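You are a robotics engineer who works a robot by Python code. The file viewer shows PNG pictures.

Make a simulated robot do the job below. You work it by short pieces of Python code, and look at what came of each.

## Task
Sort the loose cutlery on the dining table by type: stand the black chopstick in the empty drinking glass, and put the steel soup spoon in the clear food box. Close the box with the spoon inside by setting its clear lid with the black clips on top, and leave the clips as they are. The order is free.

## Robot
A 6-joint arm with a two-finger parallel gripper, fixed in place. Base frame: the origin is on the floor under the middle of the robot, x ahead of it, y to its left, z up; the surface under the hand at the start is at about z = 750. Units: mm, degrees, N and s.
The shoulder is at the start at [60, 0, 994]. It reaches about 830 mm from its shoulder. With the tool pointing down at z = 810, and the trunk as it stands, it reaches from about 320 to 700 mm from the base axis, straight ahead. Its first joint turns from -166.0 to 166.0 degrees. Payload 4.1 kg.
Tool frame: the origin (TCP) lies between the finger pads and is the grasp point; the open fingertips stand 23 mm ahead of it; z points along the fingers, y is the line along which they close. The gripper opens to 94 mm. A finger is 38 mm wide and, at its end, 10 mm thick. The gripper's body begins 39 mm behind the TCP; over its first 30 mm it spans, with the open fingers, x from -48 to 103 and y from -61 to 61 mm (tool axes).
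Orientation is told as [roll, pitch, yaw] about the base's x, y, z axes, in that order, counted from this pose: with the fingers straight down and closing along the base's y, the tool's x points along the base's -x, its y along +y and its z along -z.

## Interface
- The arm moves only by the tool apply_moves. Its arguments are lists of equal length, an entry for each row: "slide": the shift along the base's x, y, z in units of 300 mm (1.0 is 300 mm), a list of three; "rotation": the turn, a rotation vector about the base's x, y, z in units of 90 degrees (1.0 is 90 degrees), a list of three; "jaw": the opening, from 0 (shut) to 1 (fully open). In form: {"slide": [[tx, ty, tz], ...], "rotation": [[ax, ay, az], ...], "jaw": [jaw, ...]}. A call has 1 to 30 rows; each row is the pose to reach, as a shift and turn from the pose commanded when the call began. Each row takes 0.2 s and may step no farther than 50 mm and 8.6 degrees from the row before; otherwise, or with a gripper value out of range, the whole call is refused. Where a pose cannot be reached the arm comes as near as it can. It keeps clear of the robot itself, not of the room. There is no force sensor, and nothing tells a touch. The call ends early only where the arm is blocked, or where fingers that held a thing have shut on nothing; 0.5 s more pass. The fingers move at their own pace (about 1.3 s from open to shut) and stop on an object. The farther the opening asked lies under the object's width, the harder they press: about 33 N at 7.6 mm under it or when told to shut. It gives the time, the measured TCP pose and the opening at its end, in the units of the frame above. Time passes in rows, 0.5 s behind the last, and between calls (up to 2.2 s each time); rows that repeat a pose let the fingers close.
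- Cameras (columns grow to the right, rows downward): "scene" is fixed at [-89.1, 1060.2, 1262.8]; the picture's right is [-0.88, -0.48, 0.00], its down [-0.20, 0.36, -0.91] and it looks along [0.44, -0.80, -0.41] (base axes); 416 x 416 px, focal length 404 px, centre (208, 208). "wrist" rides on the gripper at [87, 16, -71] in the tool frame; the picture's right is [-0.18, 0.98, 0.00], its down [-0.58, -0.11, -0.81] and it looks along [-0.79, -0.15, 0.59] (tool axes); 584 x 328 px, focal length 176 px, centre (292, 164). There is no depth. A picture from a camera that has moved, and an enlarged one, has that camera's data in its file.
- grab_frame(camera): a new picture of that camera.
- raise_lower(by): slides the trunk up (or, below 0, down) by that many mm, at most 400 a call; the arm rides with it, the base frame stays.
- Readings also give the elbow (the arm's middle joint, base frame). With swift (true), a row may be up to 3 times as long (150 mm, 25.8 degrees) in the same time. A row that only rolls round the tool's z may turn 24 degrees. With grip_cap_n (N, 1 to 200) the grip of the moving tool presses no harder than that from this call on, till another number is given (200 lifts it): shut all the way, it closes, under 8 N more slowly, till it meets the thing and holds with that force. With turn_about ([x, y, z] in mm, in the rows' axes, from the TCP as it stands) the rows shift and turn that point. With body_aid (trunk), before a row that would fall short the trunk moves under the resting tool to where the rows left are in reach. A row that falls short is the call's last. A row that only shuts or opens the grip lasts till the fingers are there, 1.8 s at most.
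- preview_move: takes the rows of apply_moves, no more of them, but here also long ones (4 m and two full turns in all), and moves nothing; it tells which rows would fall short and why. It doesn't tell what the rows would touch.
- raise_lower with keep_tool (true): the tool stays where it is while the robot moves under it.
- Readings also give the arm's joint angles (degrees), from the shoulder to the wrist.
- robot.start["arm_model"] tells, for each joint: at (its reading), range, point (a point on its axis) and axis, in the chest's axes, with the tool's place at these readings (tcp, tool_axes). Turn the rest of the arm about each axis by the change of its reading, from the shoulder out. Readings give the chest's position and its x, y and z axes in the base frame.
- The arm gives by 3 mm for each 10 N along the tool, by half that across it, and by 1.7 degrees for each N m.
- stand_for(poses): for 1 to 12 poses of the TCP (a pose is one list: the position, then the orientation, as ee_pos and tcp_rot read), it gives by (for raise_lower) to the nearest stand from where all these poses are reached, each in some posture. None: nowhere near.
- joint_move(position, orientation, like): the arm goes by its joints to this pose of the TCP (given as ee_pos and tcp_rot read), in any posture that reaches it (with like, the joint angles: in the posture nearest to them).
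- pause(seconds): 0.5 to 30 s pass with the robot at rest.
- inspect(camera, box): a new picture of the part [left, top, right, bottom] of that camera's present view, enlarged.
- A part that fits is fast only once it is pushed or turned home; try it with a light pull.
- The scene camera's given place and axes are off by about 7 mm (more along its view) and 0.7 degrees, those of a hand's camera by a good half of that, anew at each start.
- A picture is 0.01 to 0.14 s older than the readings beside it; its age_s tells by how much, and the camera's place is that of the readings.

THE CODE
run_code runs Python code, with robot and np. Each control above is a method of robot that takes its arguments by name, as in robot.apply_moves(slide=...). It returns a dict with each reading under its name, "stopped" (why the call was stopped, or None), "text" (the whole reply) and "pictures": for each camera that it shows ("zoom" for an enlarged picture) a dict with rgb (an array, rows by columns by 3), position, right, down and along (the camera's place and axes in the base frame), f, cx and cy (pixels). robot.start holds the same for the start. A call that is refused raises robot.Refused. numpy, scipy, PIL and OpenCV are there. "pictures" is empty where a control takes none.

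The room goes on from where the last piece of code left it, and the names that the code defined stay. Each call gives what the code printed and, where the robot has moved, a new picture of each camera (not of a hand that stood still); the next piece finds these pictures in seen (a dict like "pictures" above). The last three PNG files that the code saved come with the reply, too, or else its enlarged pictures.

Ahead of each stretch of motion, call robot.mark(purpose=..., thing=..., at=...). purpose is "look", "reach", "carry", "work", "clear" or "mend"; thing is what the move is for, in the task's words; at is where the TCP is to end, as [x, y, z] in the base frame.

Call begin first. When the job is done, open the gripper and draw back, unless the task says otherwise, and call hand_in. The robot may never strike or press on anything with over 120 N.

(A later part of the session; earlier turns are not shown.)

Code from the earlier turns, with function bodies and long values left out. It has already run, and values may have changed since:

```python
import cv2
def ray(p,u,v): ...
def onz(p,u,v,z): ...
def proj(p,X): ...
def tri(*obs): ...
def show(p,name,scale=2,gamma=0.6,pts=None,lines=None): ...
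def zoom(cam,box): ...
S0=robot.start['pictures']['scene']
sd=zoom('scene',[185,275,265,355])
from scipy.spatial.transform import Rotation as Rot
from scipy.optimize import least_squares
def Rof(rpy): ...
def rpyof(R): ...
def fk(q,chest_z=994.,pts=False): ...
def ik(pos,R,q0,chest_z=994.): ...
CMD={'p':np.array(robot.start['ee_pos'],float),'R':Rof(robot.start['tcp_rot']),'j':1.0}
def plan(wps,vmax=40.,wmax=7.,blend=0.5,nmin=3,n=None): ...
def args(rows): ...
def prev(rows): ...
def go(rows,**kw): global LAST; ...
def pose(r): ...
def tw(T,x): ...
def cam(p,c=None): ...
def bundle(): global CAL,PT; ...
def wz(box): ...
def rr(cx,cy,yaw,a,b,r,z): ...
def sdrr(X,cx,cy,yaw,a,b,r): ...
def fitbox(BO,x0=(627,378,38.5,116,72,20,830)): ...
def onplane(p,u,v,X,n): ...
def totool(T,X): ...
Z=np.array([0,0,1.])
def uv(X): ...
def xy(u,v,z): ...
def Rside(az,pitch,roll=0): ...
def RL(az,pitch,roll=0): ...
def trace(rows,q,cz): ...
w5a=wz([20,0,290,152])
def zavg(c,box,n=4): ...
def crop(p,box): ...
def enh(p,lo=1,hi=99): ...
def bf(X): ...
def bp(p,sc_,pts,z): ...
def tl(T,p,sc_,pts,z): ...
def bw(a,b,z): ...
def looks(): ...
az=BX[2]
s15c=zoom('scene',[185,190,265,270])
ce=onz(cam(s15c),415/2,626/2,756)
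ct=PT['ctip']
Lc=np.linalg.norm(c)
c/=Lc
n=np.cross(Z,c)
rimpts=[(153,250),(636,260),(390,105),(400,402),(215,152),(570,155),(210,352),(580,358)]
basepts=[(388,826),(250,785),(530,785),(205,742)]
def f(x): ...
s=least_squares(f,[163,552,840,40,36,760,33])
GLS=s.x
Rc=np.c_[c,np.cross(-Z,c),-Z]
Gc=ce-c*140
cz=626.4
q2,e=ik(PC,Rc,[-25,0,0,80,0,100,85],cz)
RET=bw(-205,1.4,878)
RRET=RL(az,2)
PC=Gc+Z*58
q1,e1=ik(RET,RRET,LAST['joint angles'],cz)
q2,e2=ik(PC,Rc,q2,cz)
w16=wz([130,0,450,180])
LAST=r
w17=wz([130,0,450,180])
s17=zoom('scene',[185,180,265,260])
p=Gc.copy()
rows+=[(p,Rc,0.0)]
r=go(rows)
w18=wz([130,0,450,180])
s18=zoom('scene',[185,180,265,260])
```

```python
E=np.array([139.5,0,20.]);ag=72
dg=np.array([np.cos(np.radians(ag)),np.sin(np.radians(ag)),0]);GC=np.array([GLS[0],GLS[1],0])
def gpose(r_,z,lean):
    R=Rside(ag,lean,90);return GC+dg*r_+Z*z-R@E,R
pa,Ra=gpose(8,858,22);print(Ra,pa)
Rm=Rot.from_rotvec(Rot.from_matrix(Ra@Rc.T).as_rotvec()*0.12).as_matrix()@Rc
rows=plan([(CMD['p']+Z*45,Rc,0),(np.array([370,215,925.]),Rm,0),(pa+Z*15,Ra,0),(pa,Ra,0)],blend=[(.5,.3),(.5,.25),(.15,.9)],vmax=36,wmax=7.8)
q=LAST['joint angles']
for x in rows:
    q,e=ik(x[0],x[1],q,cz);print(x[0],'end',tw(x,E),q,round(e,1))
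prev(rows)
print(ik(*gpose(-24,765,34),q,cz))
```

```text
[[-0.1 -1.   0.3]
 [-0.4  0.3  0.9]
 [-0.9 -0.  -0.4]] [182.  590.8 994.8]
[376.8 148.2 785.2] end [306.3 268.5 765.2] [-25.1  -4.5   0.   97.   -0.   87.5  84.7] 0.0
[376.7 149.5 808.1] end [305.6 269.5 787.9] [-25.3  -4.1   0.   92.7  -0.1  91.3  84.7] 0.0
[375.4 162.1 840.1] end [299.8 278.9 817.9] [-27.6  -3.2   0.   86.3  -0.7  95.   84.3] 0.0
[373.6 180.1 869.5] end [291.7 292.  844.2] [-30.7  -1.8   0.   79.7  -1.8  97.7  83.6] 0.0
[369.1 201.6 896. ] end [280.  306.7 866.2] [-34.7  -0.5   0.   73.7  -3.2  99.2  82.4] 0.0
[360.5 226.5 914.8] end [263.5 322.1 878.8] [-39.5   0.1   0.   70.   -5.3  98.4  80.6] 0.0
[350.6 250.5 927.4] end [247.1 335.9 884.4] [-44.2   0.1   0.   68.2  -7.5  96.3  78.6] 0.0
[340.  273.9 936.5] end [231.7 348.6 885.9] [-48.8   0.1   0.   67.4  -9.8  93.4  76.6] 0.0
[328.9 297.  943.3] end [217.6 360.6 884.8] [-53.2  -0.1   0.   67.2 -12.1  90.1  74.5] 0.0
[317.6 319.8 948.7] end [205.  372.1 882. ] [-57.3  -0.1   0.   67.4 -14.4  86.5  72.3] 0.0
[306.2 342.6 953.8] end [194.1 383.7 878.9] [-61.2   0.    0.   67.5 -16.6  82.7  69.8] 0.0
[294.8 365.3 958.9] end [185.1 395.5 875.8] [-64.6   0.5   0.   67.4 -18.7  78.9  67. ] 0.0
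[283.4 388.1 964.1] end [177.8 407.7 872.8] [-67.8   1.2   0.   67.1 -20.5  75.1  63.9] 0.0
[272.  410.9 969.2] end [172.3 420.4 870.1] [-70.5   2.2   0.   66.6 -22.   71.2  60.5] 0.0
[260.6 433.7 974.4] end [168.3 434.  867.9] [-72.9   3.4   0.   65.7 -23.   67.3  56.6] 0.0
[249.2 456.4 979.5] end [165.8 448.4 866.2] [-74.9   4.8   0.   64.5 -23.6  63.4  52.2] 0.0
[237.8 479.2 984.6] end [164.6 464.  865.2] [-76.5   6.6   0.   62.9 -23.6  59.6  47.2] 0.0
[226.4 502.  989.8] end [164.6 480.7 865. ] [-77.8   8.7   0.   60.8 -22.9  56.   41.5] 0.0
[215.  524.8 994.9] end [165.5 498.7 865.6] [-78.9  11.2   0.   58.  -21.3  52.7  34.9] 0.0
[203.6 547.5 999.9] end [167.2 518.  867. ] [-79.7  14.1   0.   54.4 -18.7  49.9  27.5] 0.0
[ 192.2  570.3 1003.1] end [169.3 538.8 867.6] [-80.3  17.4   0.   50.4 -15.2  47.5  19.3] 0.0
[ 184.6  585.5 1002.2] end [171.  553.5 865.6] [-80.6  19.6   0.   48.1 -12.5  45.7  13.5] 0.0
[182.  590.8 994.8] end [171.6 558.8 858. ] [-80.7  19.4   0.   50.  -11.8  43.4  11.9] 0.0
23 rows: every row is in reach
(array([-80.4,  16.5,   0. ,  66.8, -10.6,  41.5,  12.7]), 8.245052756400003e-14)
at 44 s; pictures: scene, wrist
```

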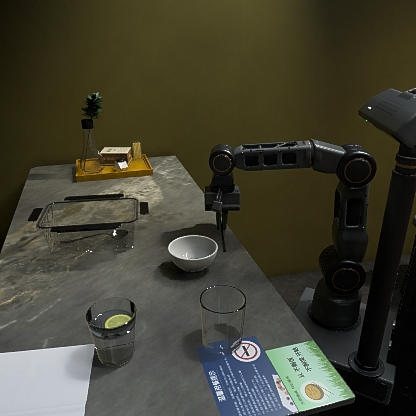

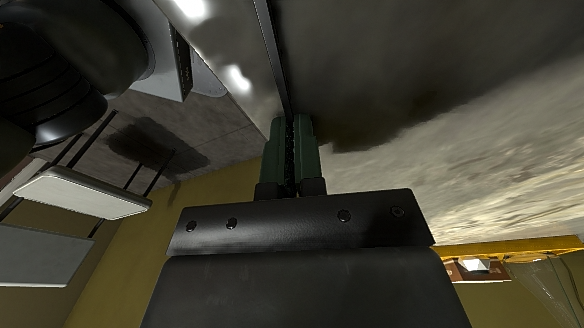

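```python
pf,Rf=gpose(-24,765,34)
robot.mark(purpose='carry',thing='black chopstick',at=pf.round(0).tolist())
r=go(rows)
P19=pose(LAST)
circ=lambda z,r_:[GC+Z*z+r_*np.array([np.cos(t),np.sin(t),0]) for t in np.linspace(0,2*np.pi,50)]
s19=zoom('scene',[110,140,330,360]);show(cam(s19),'c.png',2.5,0.55,pts=[tw(P19,E),tw(P19,[-88,0,21])])
print(tw(P19,E))
```

```text
time_s: 49.4
ee_pos: [182.4, 590.0, 995.5]
tcp_rot: [0.9, -68.2, 71.2]
opening: 3.5
joint angles: [-80.7, 19.2, 0.0, 50.4, -11.6, 43.2, 12.1]
elbow: [81.1, 135.7, 909.3]
joints allow a turn about the tool's z of: [160.0, -180.0]
trunk travel left (down, up): [-57.0, 533.0]
chest position: [0.1, 0.5, 626.4]
chest axes: [[1.0, 0.0, 0.0], [0.0, 1.0, -0.0001], [0.0, 0.0001, 1.0]]
stopped None cmd [182.  590.8 994.8] [ -0. -68.  72.]
[171.4 558.6 858.5]
at 49 s; pictures: scene, wrist, c.png
```

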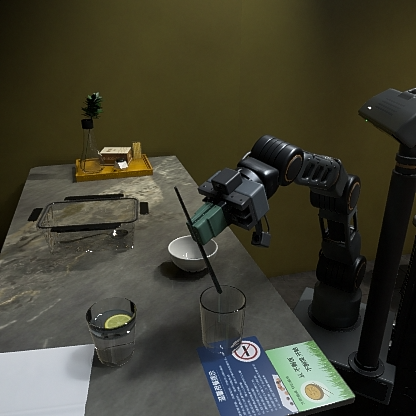

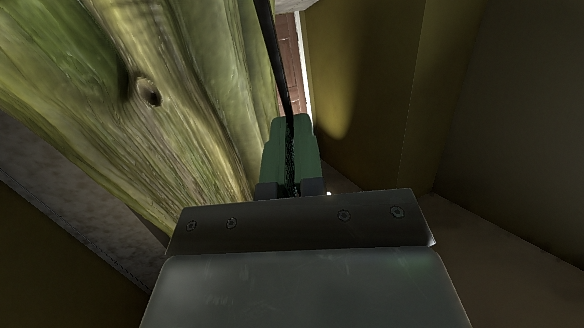

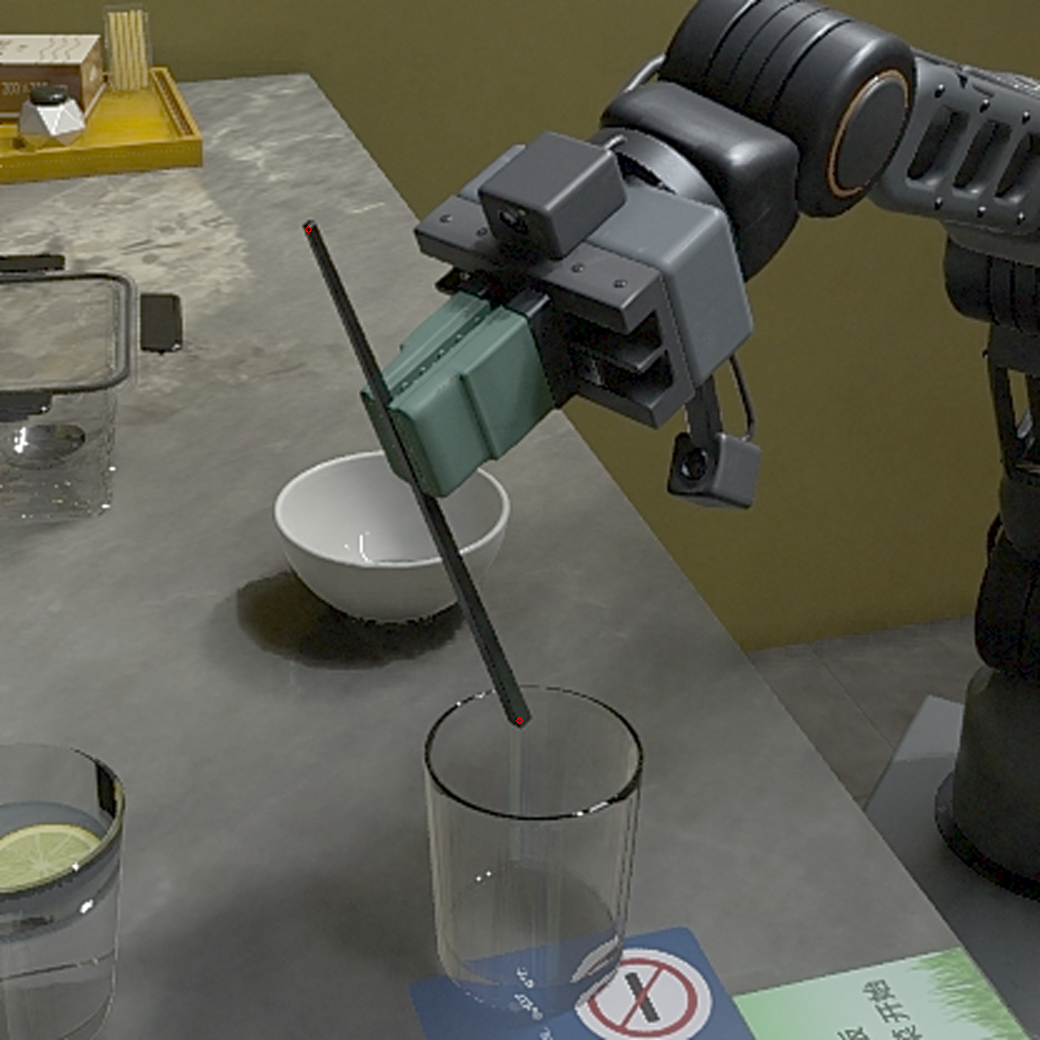

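```python
pf,Rf=gpose(-25,764.5,35.5)
robot.mark(purpose='carry',thing='black chopstick',at=pf.round(0).tolist())
rows=plan([(pf,Rf,0)],vmax=22)
for x in rows:
    e_=tw(x,E);a=-x[1][:,0];print((e_-GC)@dg,e_[2],((e_+a*(841-e_[2])/a[2])-GC)@dg)
r=go(rows)
P20=pose(LAST)
s20=zoom('scene',[150,225,290,365]);show(cam(s20),'c.png',2.5,0.55,pts=[tw(P20,E)])
print(tw(P20,E))
```

```text
5.722313707897351 851.5363627907989 1.2715798116650021
1.1940112983413322 838.709826208294 2.2473735514377577
-5.522895878688986 819.7195953959962 5.507818144554958
-12.136691173546827 801.0247782744464 11.036134344665347
-18.63357316285196 782.6201896627146 18.989647225559622
-22.89317706062678 770.5088493236726 25.735410526161846
-24.99999999999998 764.5 29.56691969412091
time_s: 51.2
ee_pos: [181.7, 588.8, 889.1]
tcp_rot: [0.0, -54.4, 72.0]
opening: 3.5
joint angles: [-80.4, 17.6, 0.0, 65.0, -9.9, 43.7, 12.1]
elbow: [82.5, 124.8, 912.1]
joints allow a turn about the tool's z of: [160.0, -180.0]
trunk travel left (down, up): [-57.0, 533.0]
chest position: [0.1, 0.5, 626.4]
chest axes: [[1.0, 0.0, 0.0001], [0.0, 1.0, -0.0001], [-0.0001, 0.0001, 1.0]]
stopped None cmd [181.4 588.9 889.7] [ -0.  -54.5  72. ]
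[161.6 527.  764. ]
at 51 s; pictures: scene, wrist, c.png
```

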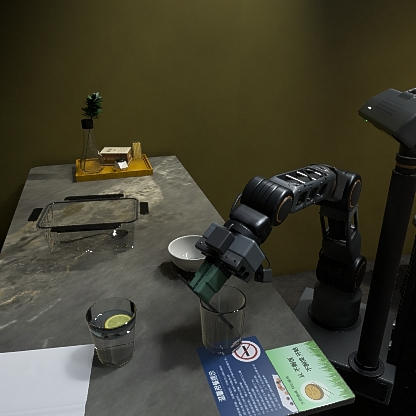

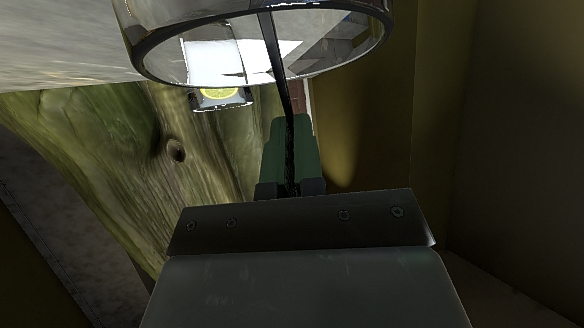

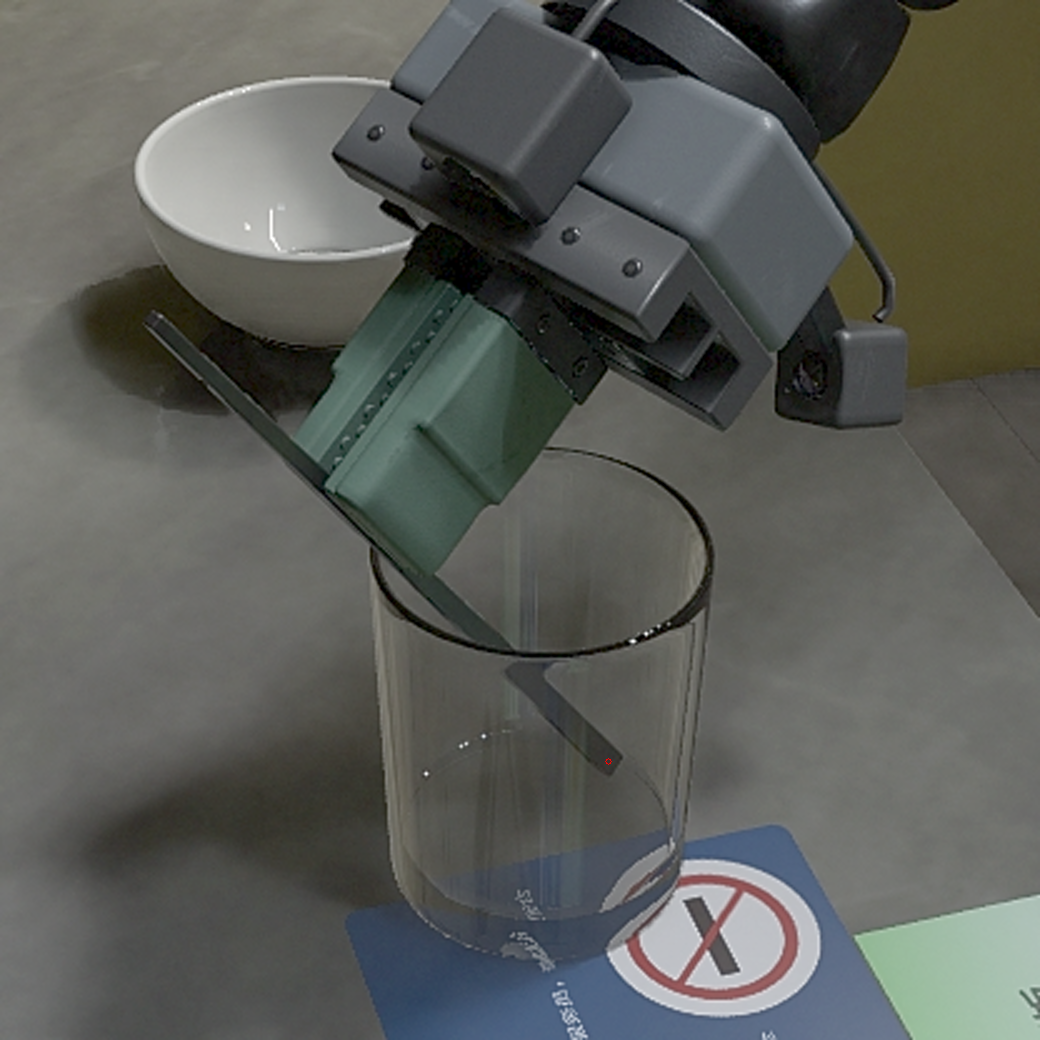

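```python
pe=pf-Rf[:,2]*130+Z*35
robot.mark(purpose='clear',thing='black chopstick',at=pe.round(0).tolist())
CMD['j']=0.25
rows=[(pf,Rf,0.25)]+plan([(pe,Rf,1.0)],vmax=32)
prev(rows)
r=go(rows)
s21=zoom('scene',[150,225,290,365]);show(s21,'a.png',2.5,0.55)
s21b=zoom('scene',[20,160,170,270]);show(s21b,'b.png',2.5,0.6)
```

```text
8 rows: every row is in reach
time_s: 53.7
ee_pos: [148.1, 489.1, 1001.3]
tcp_rot: [0.0, -54.7, 72.0]
opening: 93.8
joint angles: [-82.9, 4.2, 0.0, 62.4, -10.3, 59.6, 11.5]
elbow: [67.4, 57.2, 935.3]
joints allow a turn about the tool's z of: [160.0, -180.0]
trunk travel left (down, up): [-57.0, 533.0]
chest position: [0.1, 0.5, 626.4]
chest axes: [[1.0, 0.0, 0.0], [0.0, 1.0, -0.0002], [0.0, 0.0002, 1.0]]
stopped None cmd [ 148.7  488.3 1000.2] [ -0.  -54.5  72. ]
at 54 s; pictures: scene, wrist, a.png, b.png
```

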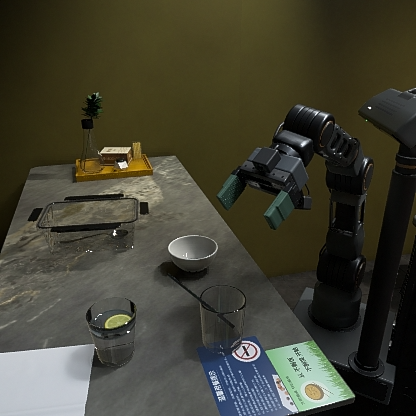

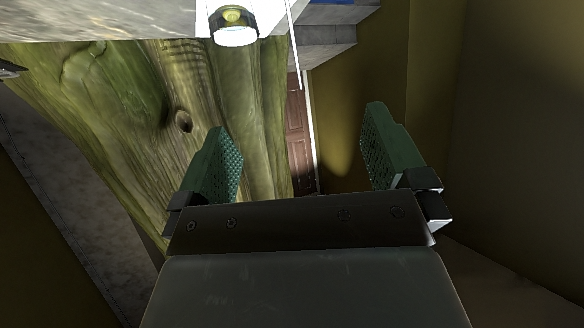

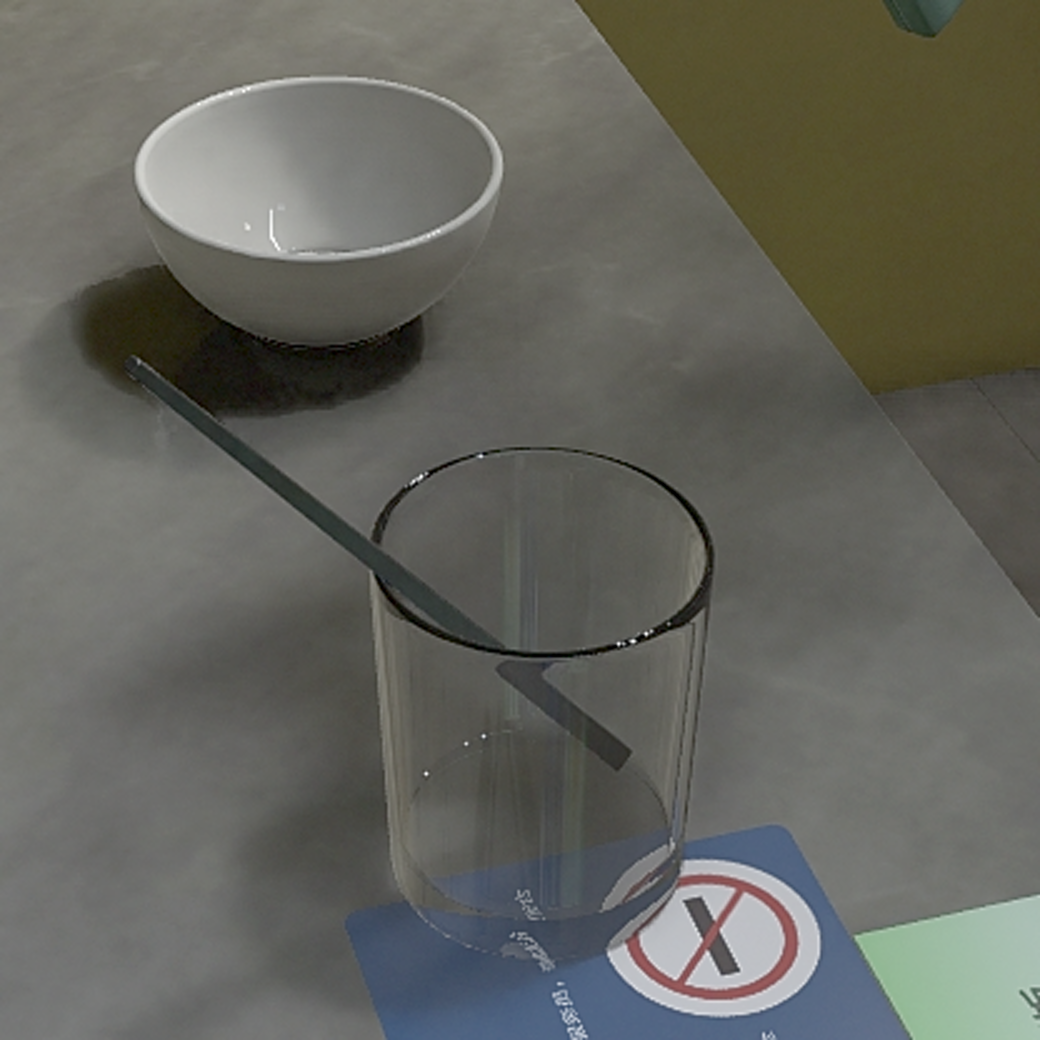

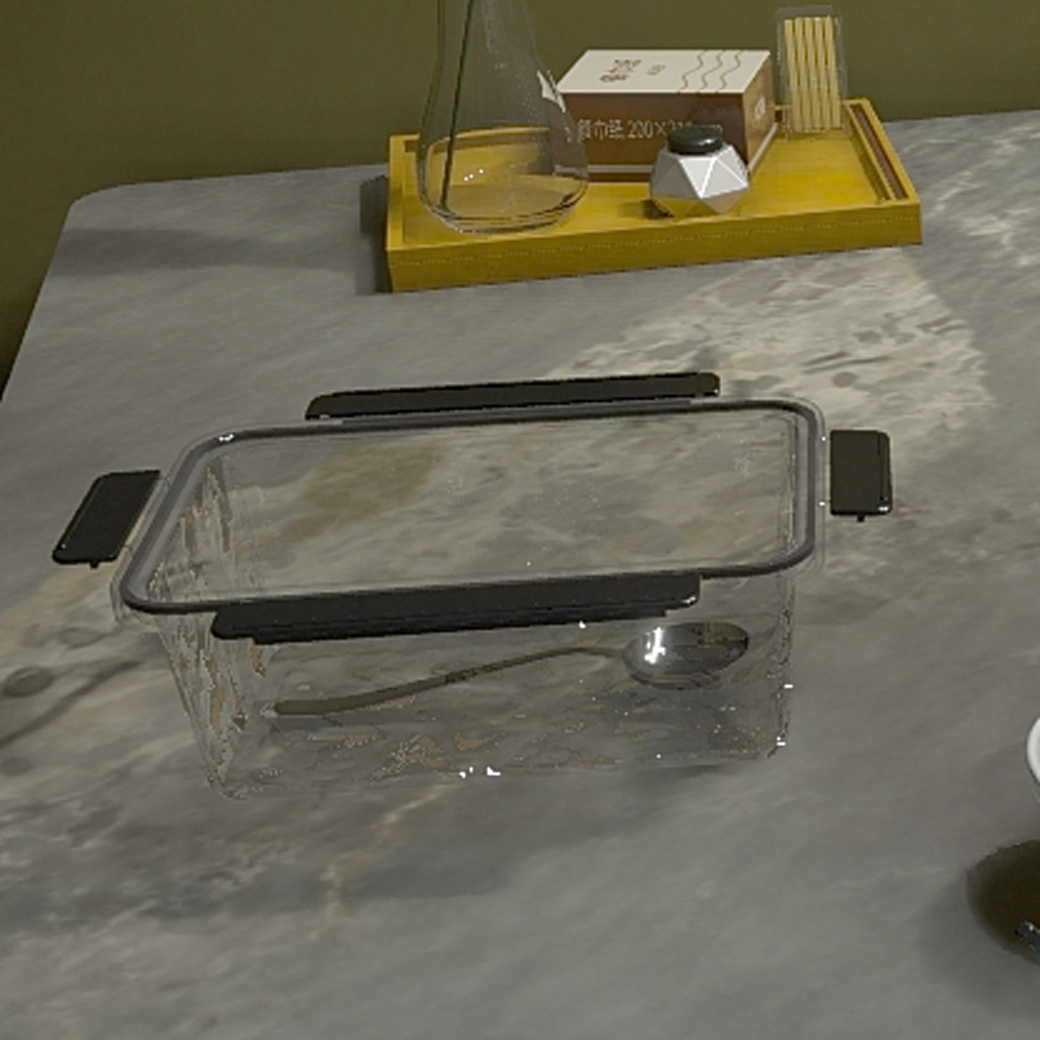

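```python
s22=zoom('scene',[150,225,290,365])
dd_=np.abs(cv2.GaussianBlur(s22['rgb'].astype(np.float32),(5,5),0)-cv2.GaussianBlur(s21['rgb'].astype(np.float32),(5,5),0));print(dd_.max())
S=robot.grab_frame(camera='scene')['pictures']['scene']
q=dict(S);q['rgb']=np.hstack([S0['rgb'],S['rgb']]);show(q,'a.png',1.6,0.7)
```

```text
2.3515625
at 54 s; pictures: a.png
```

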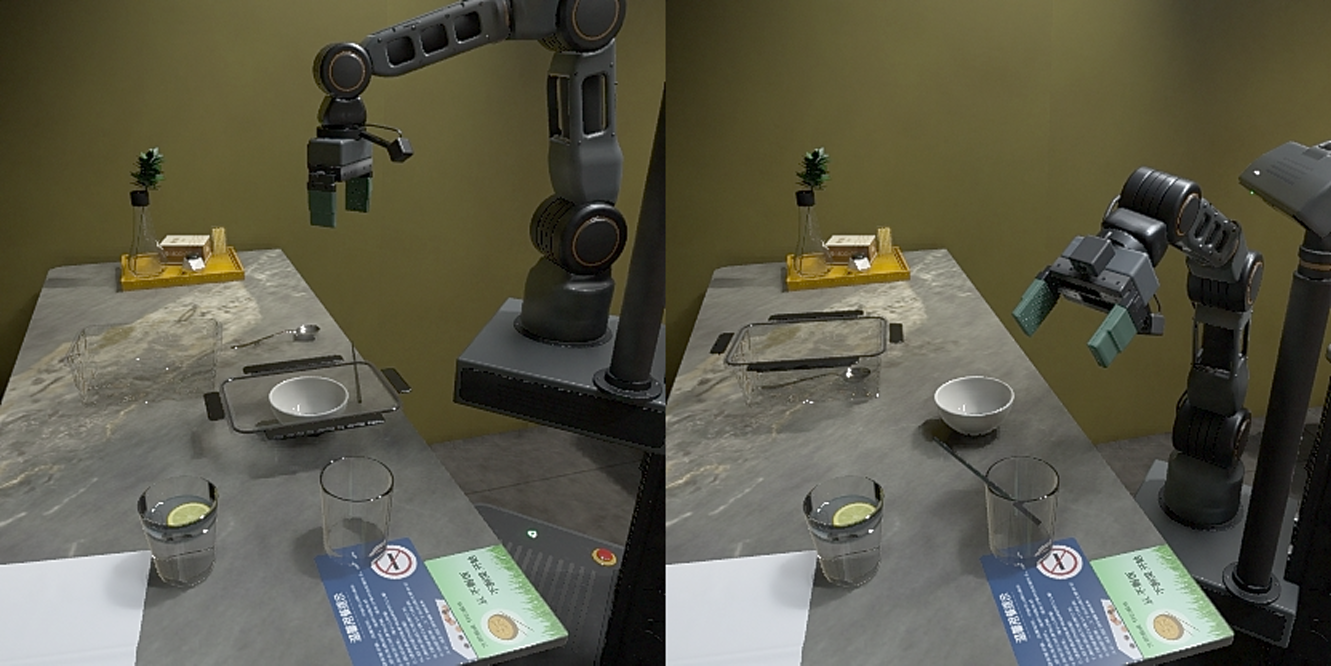

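Request:
hand_in()

```text
Handed in.
```

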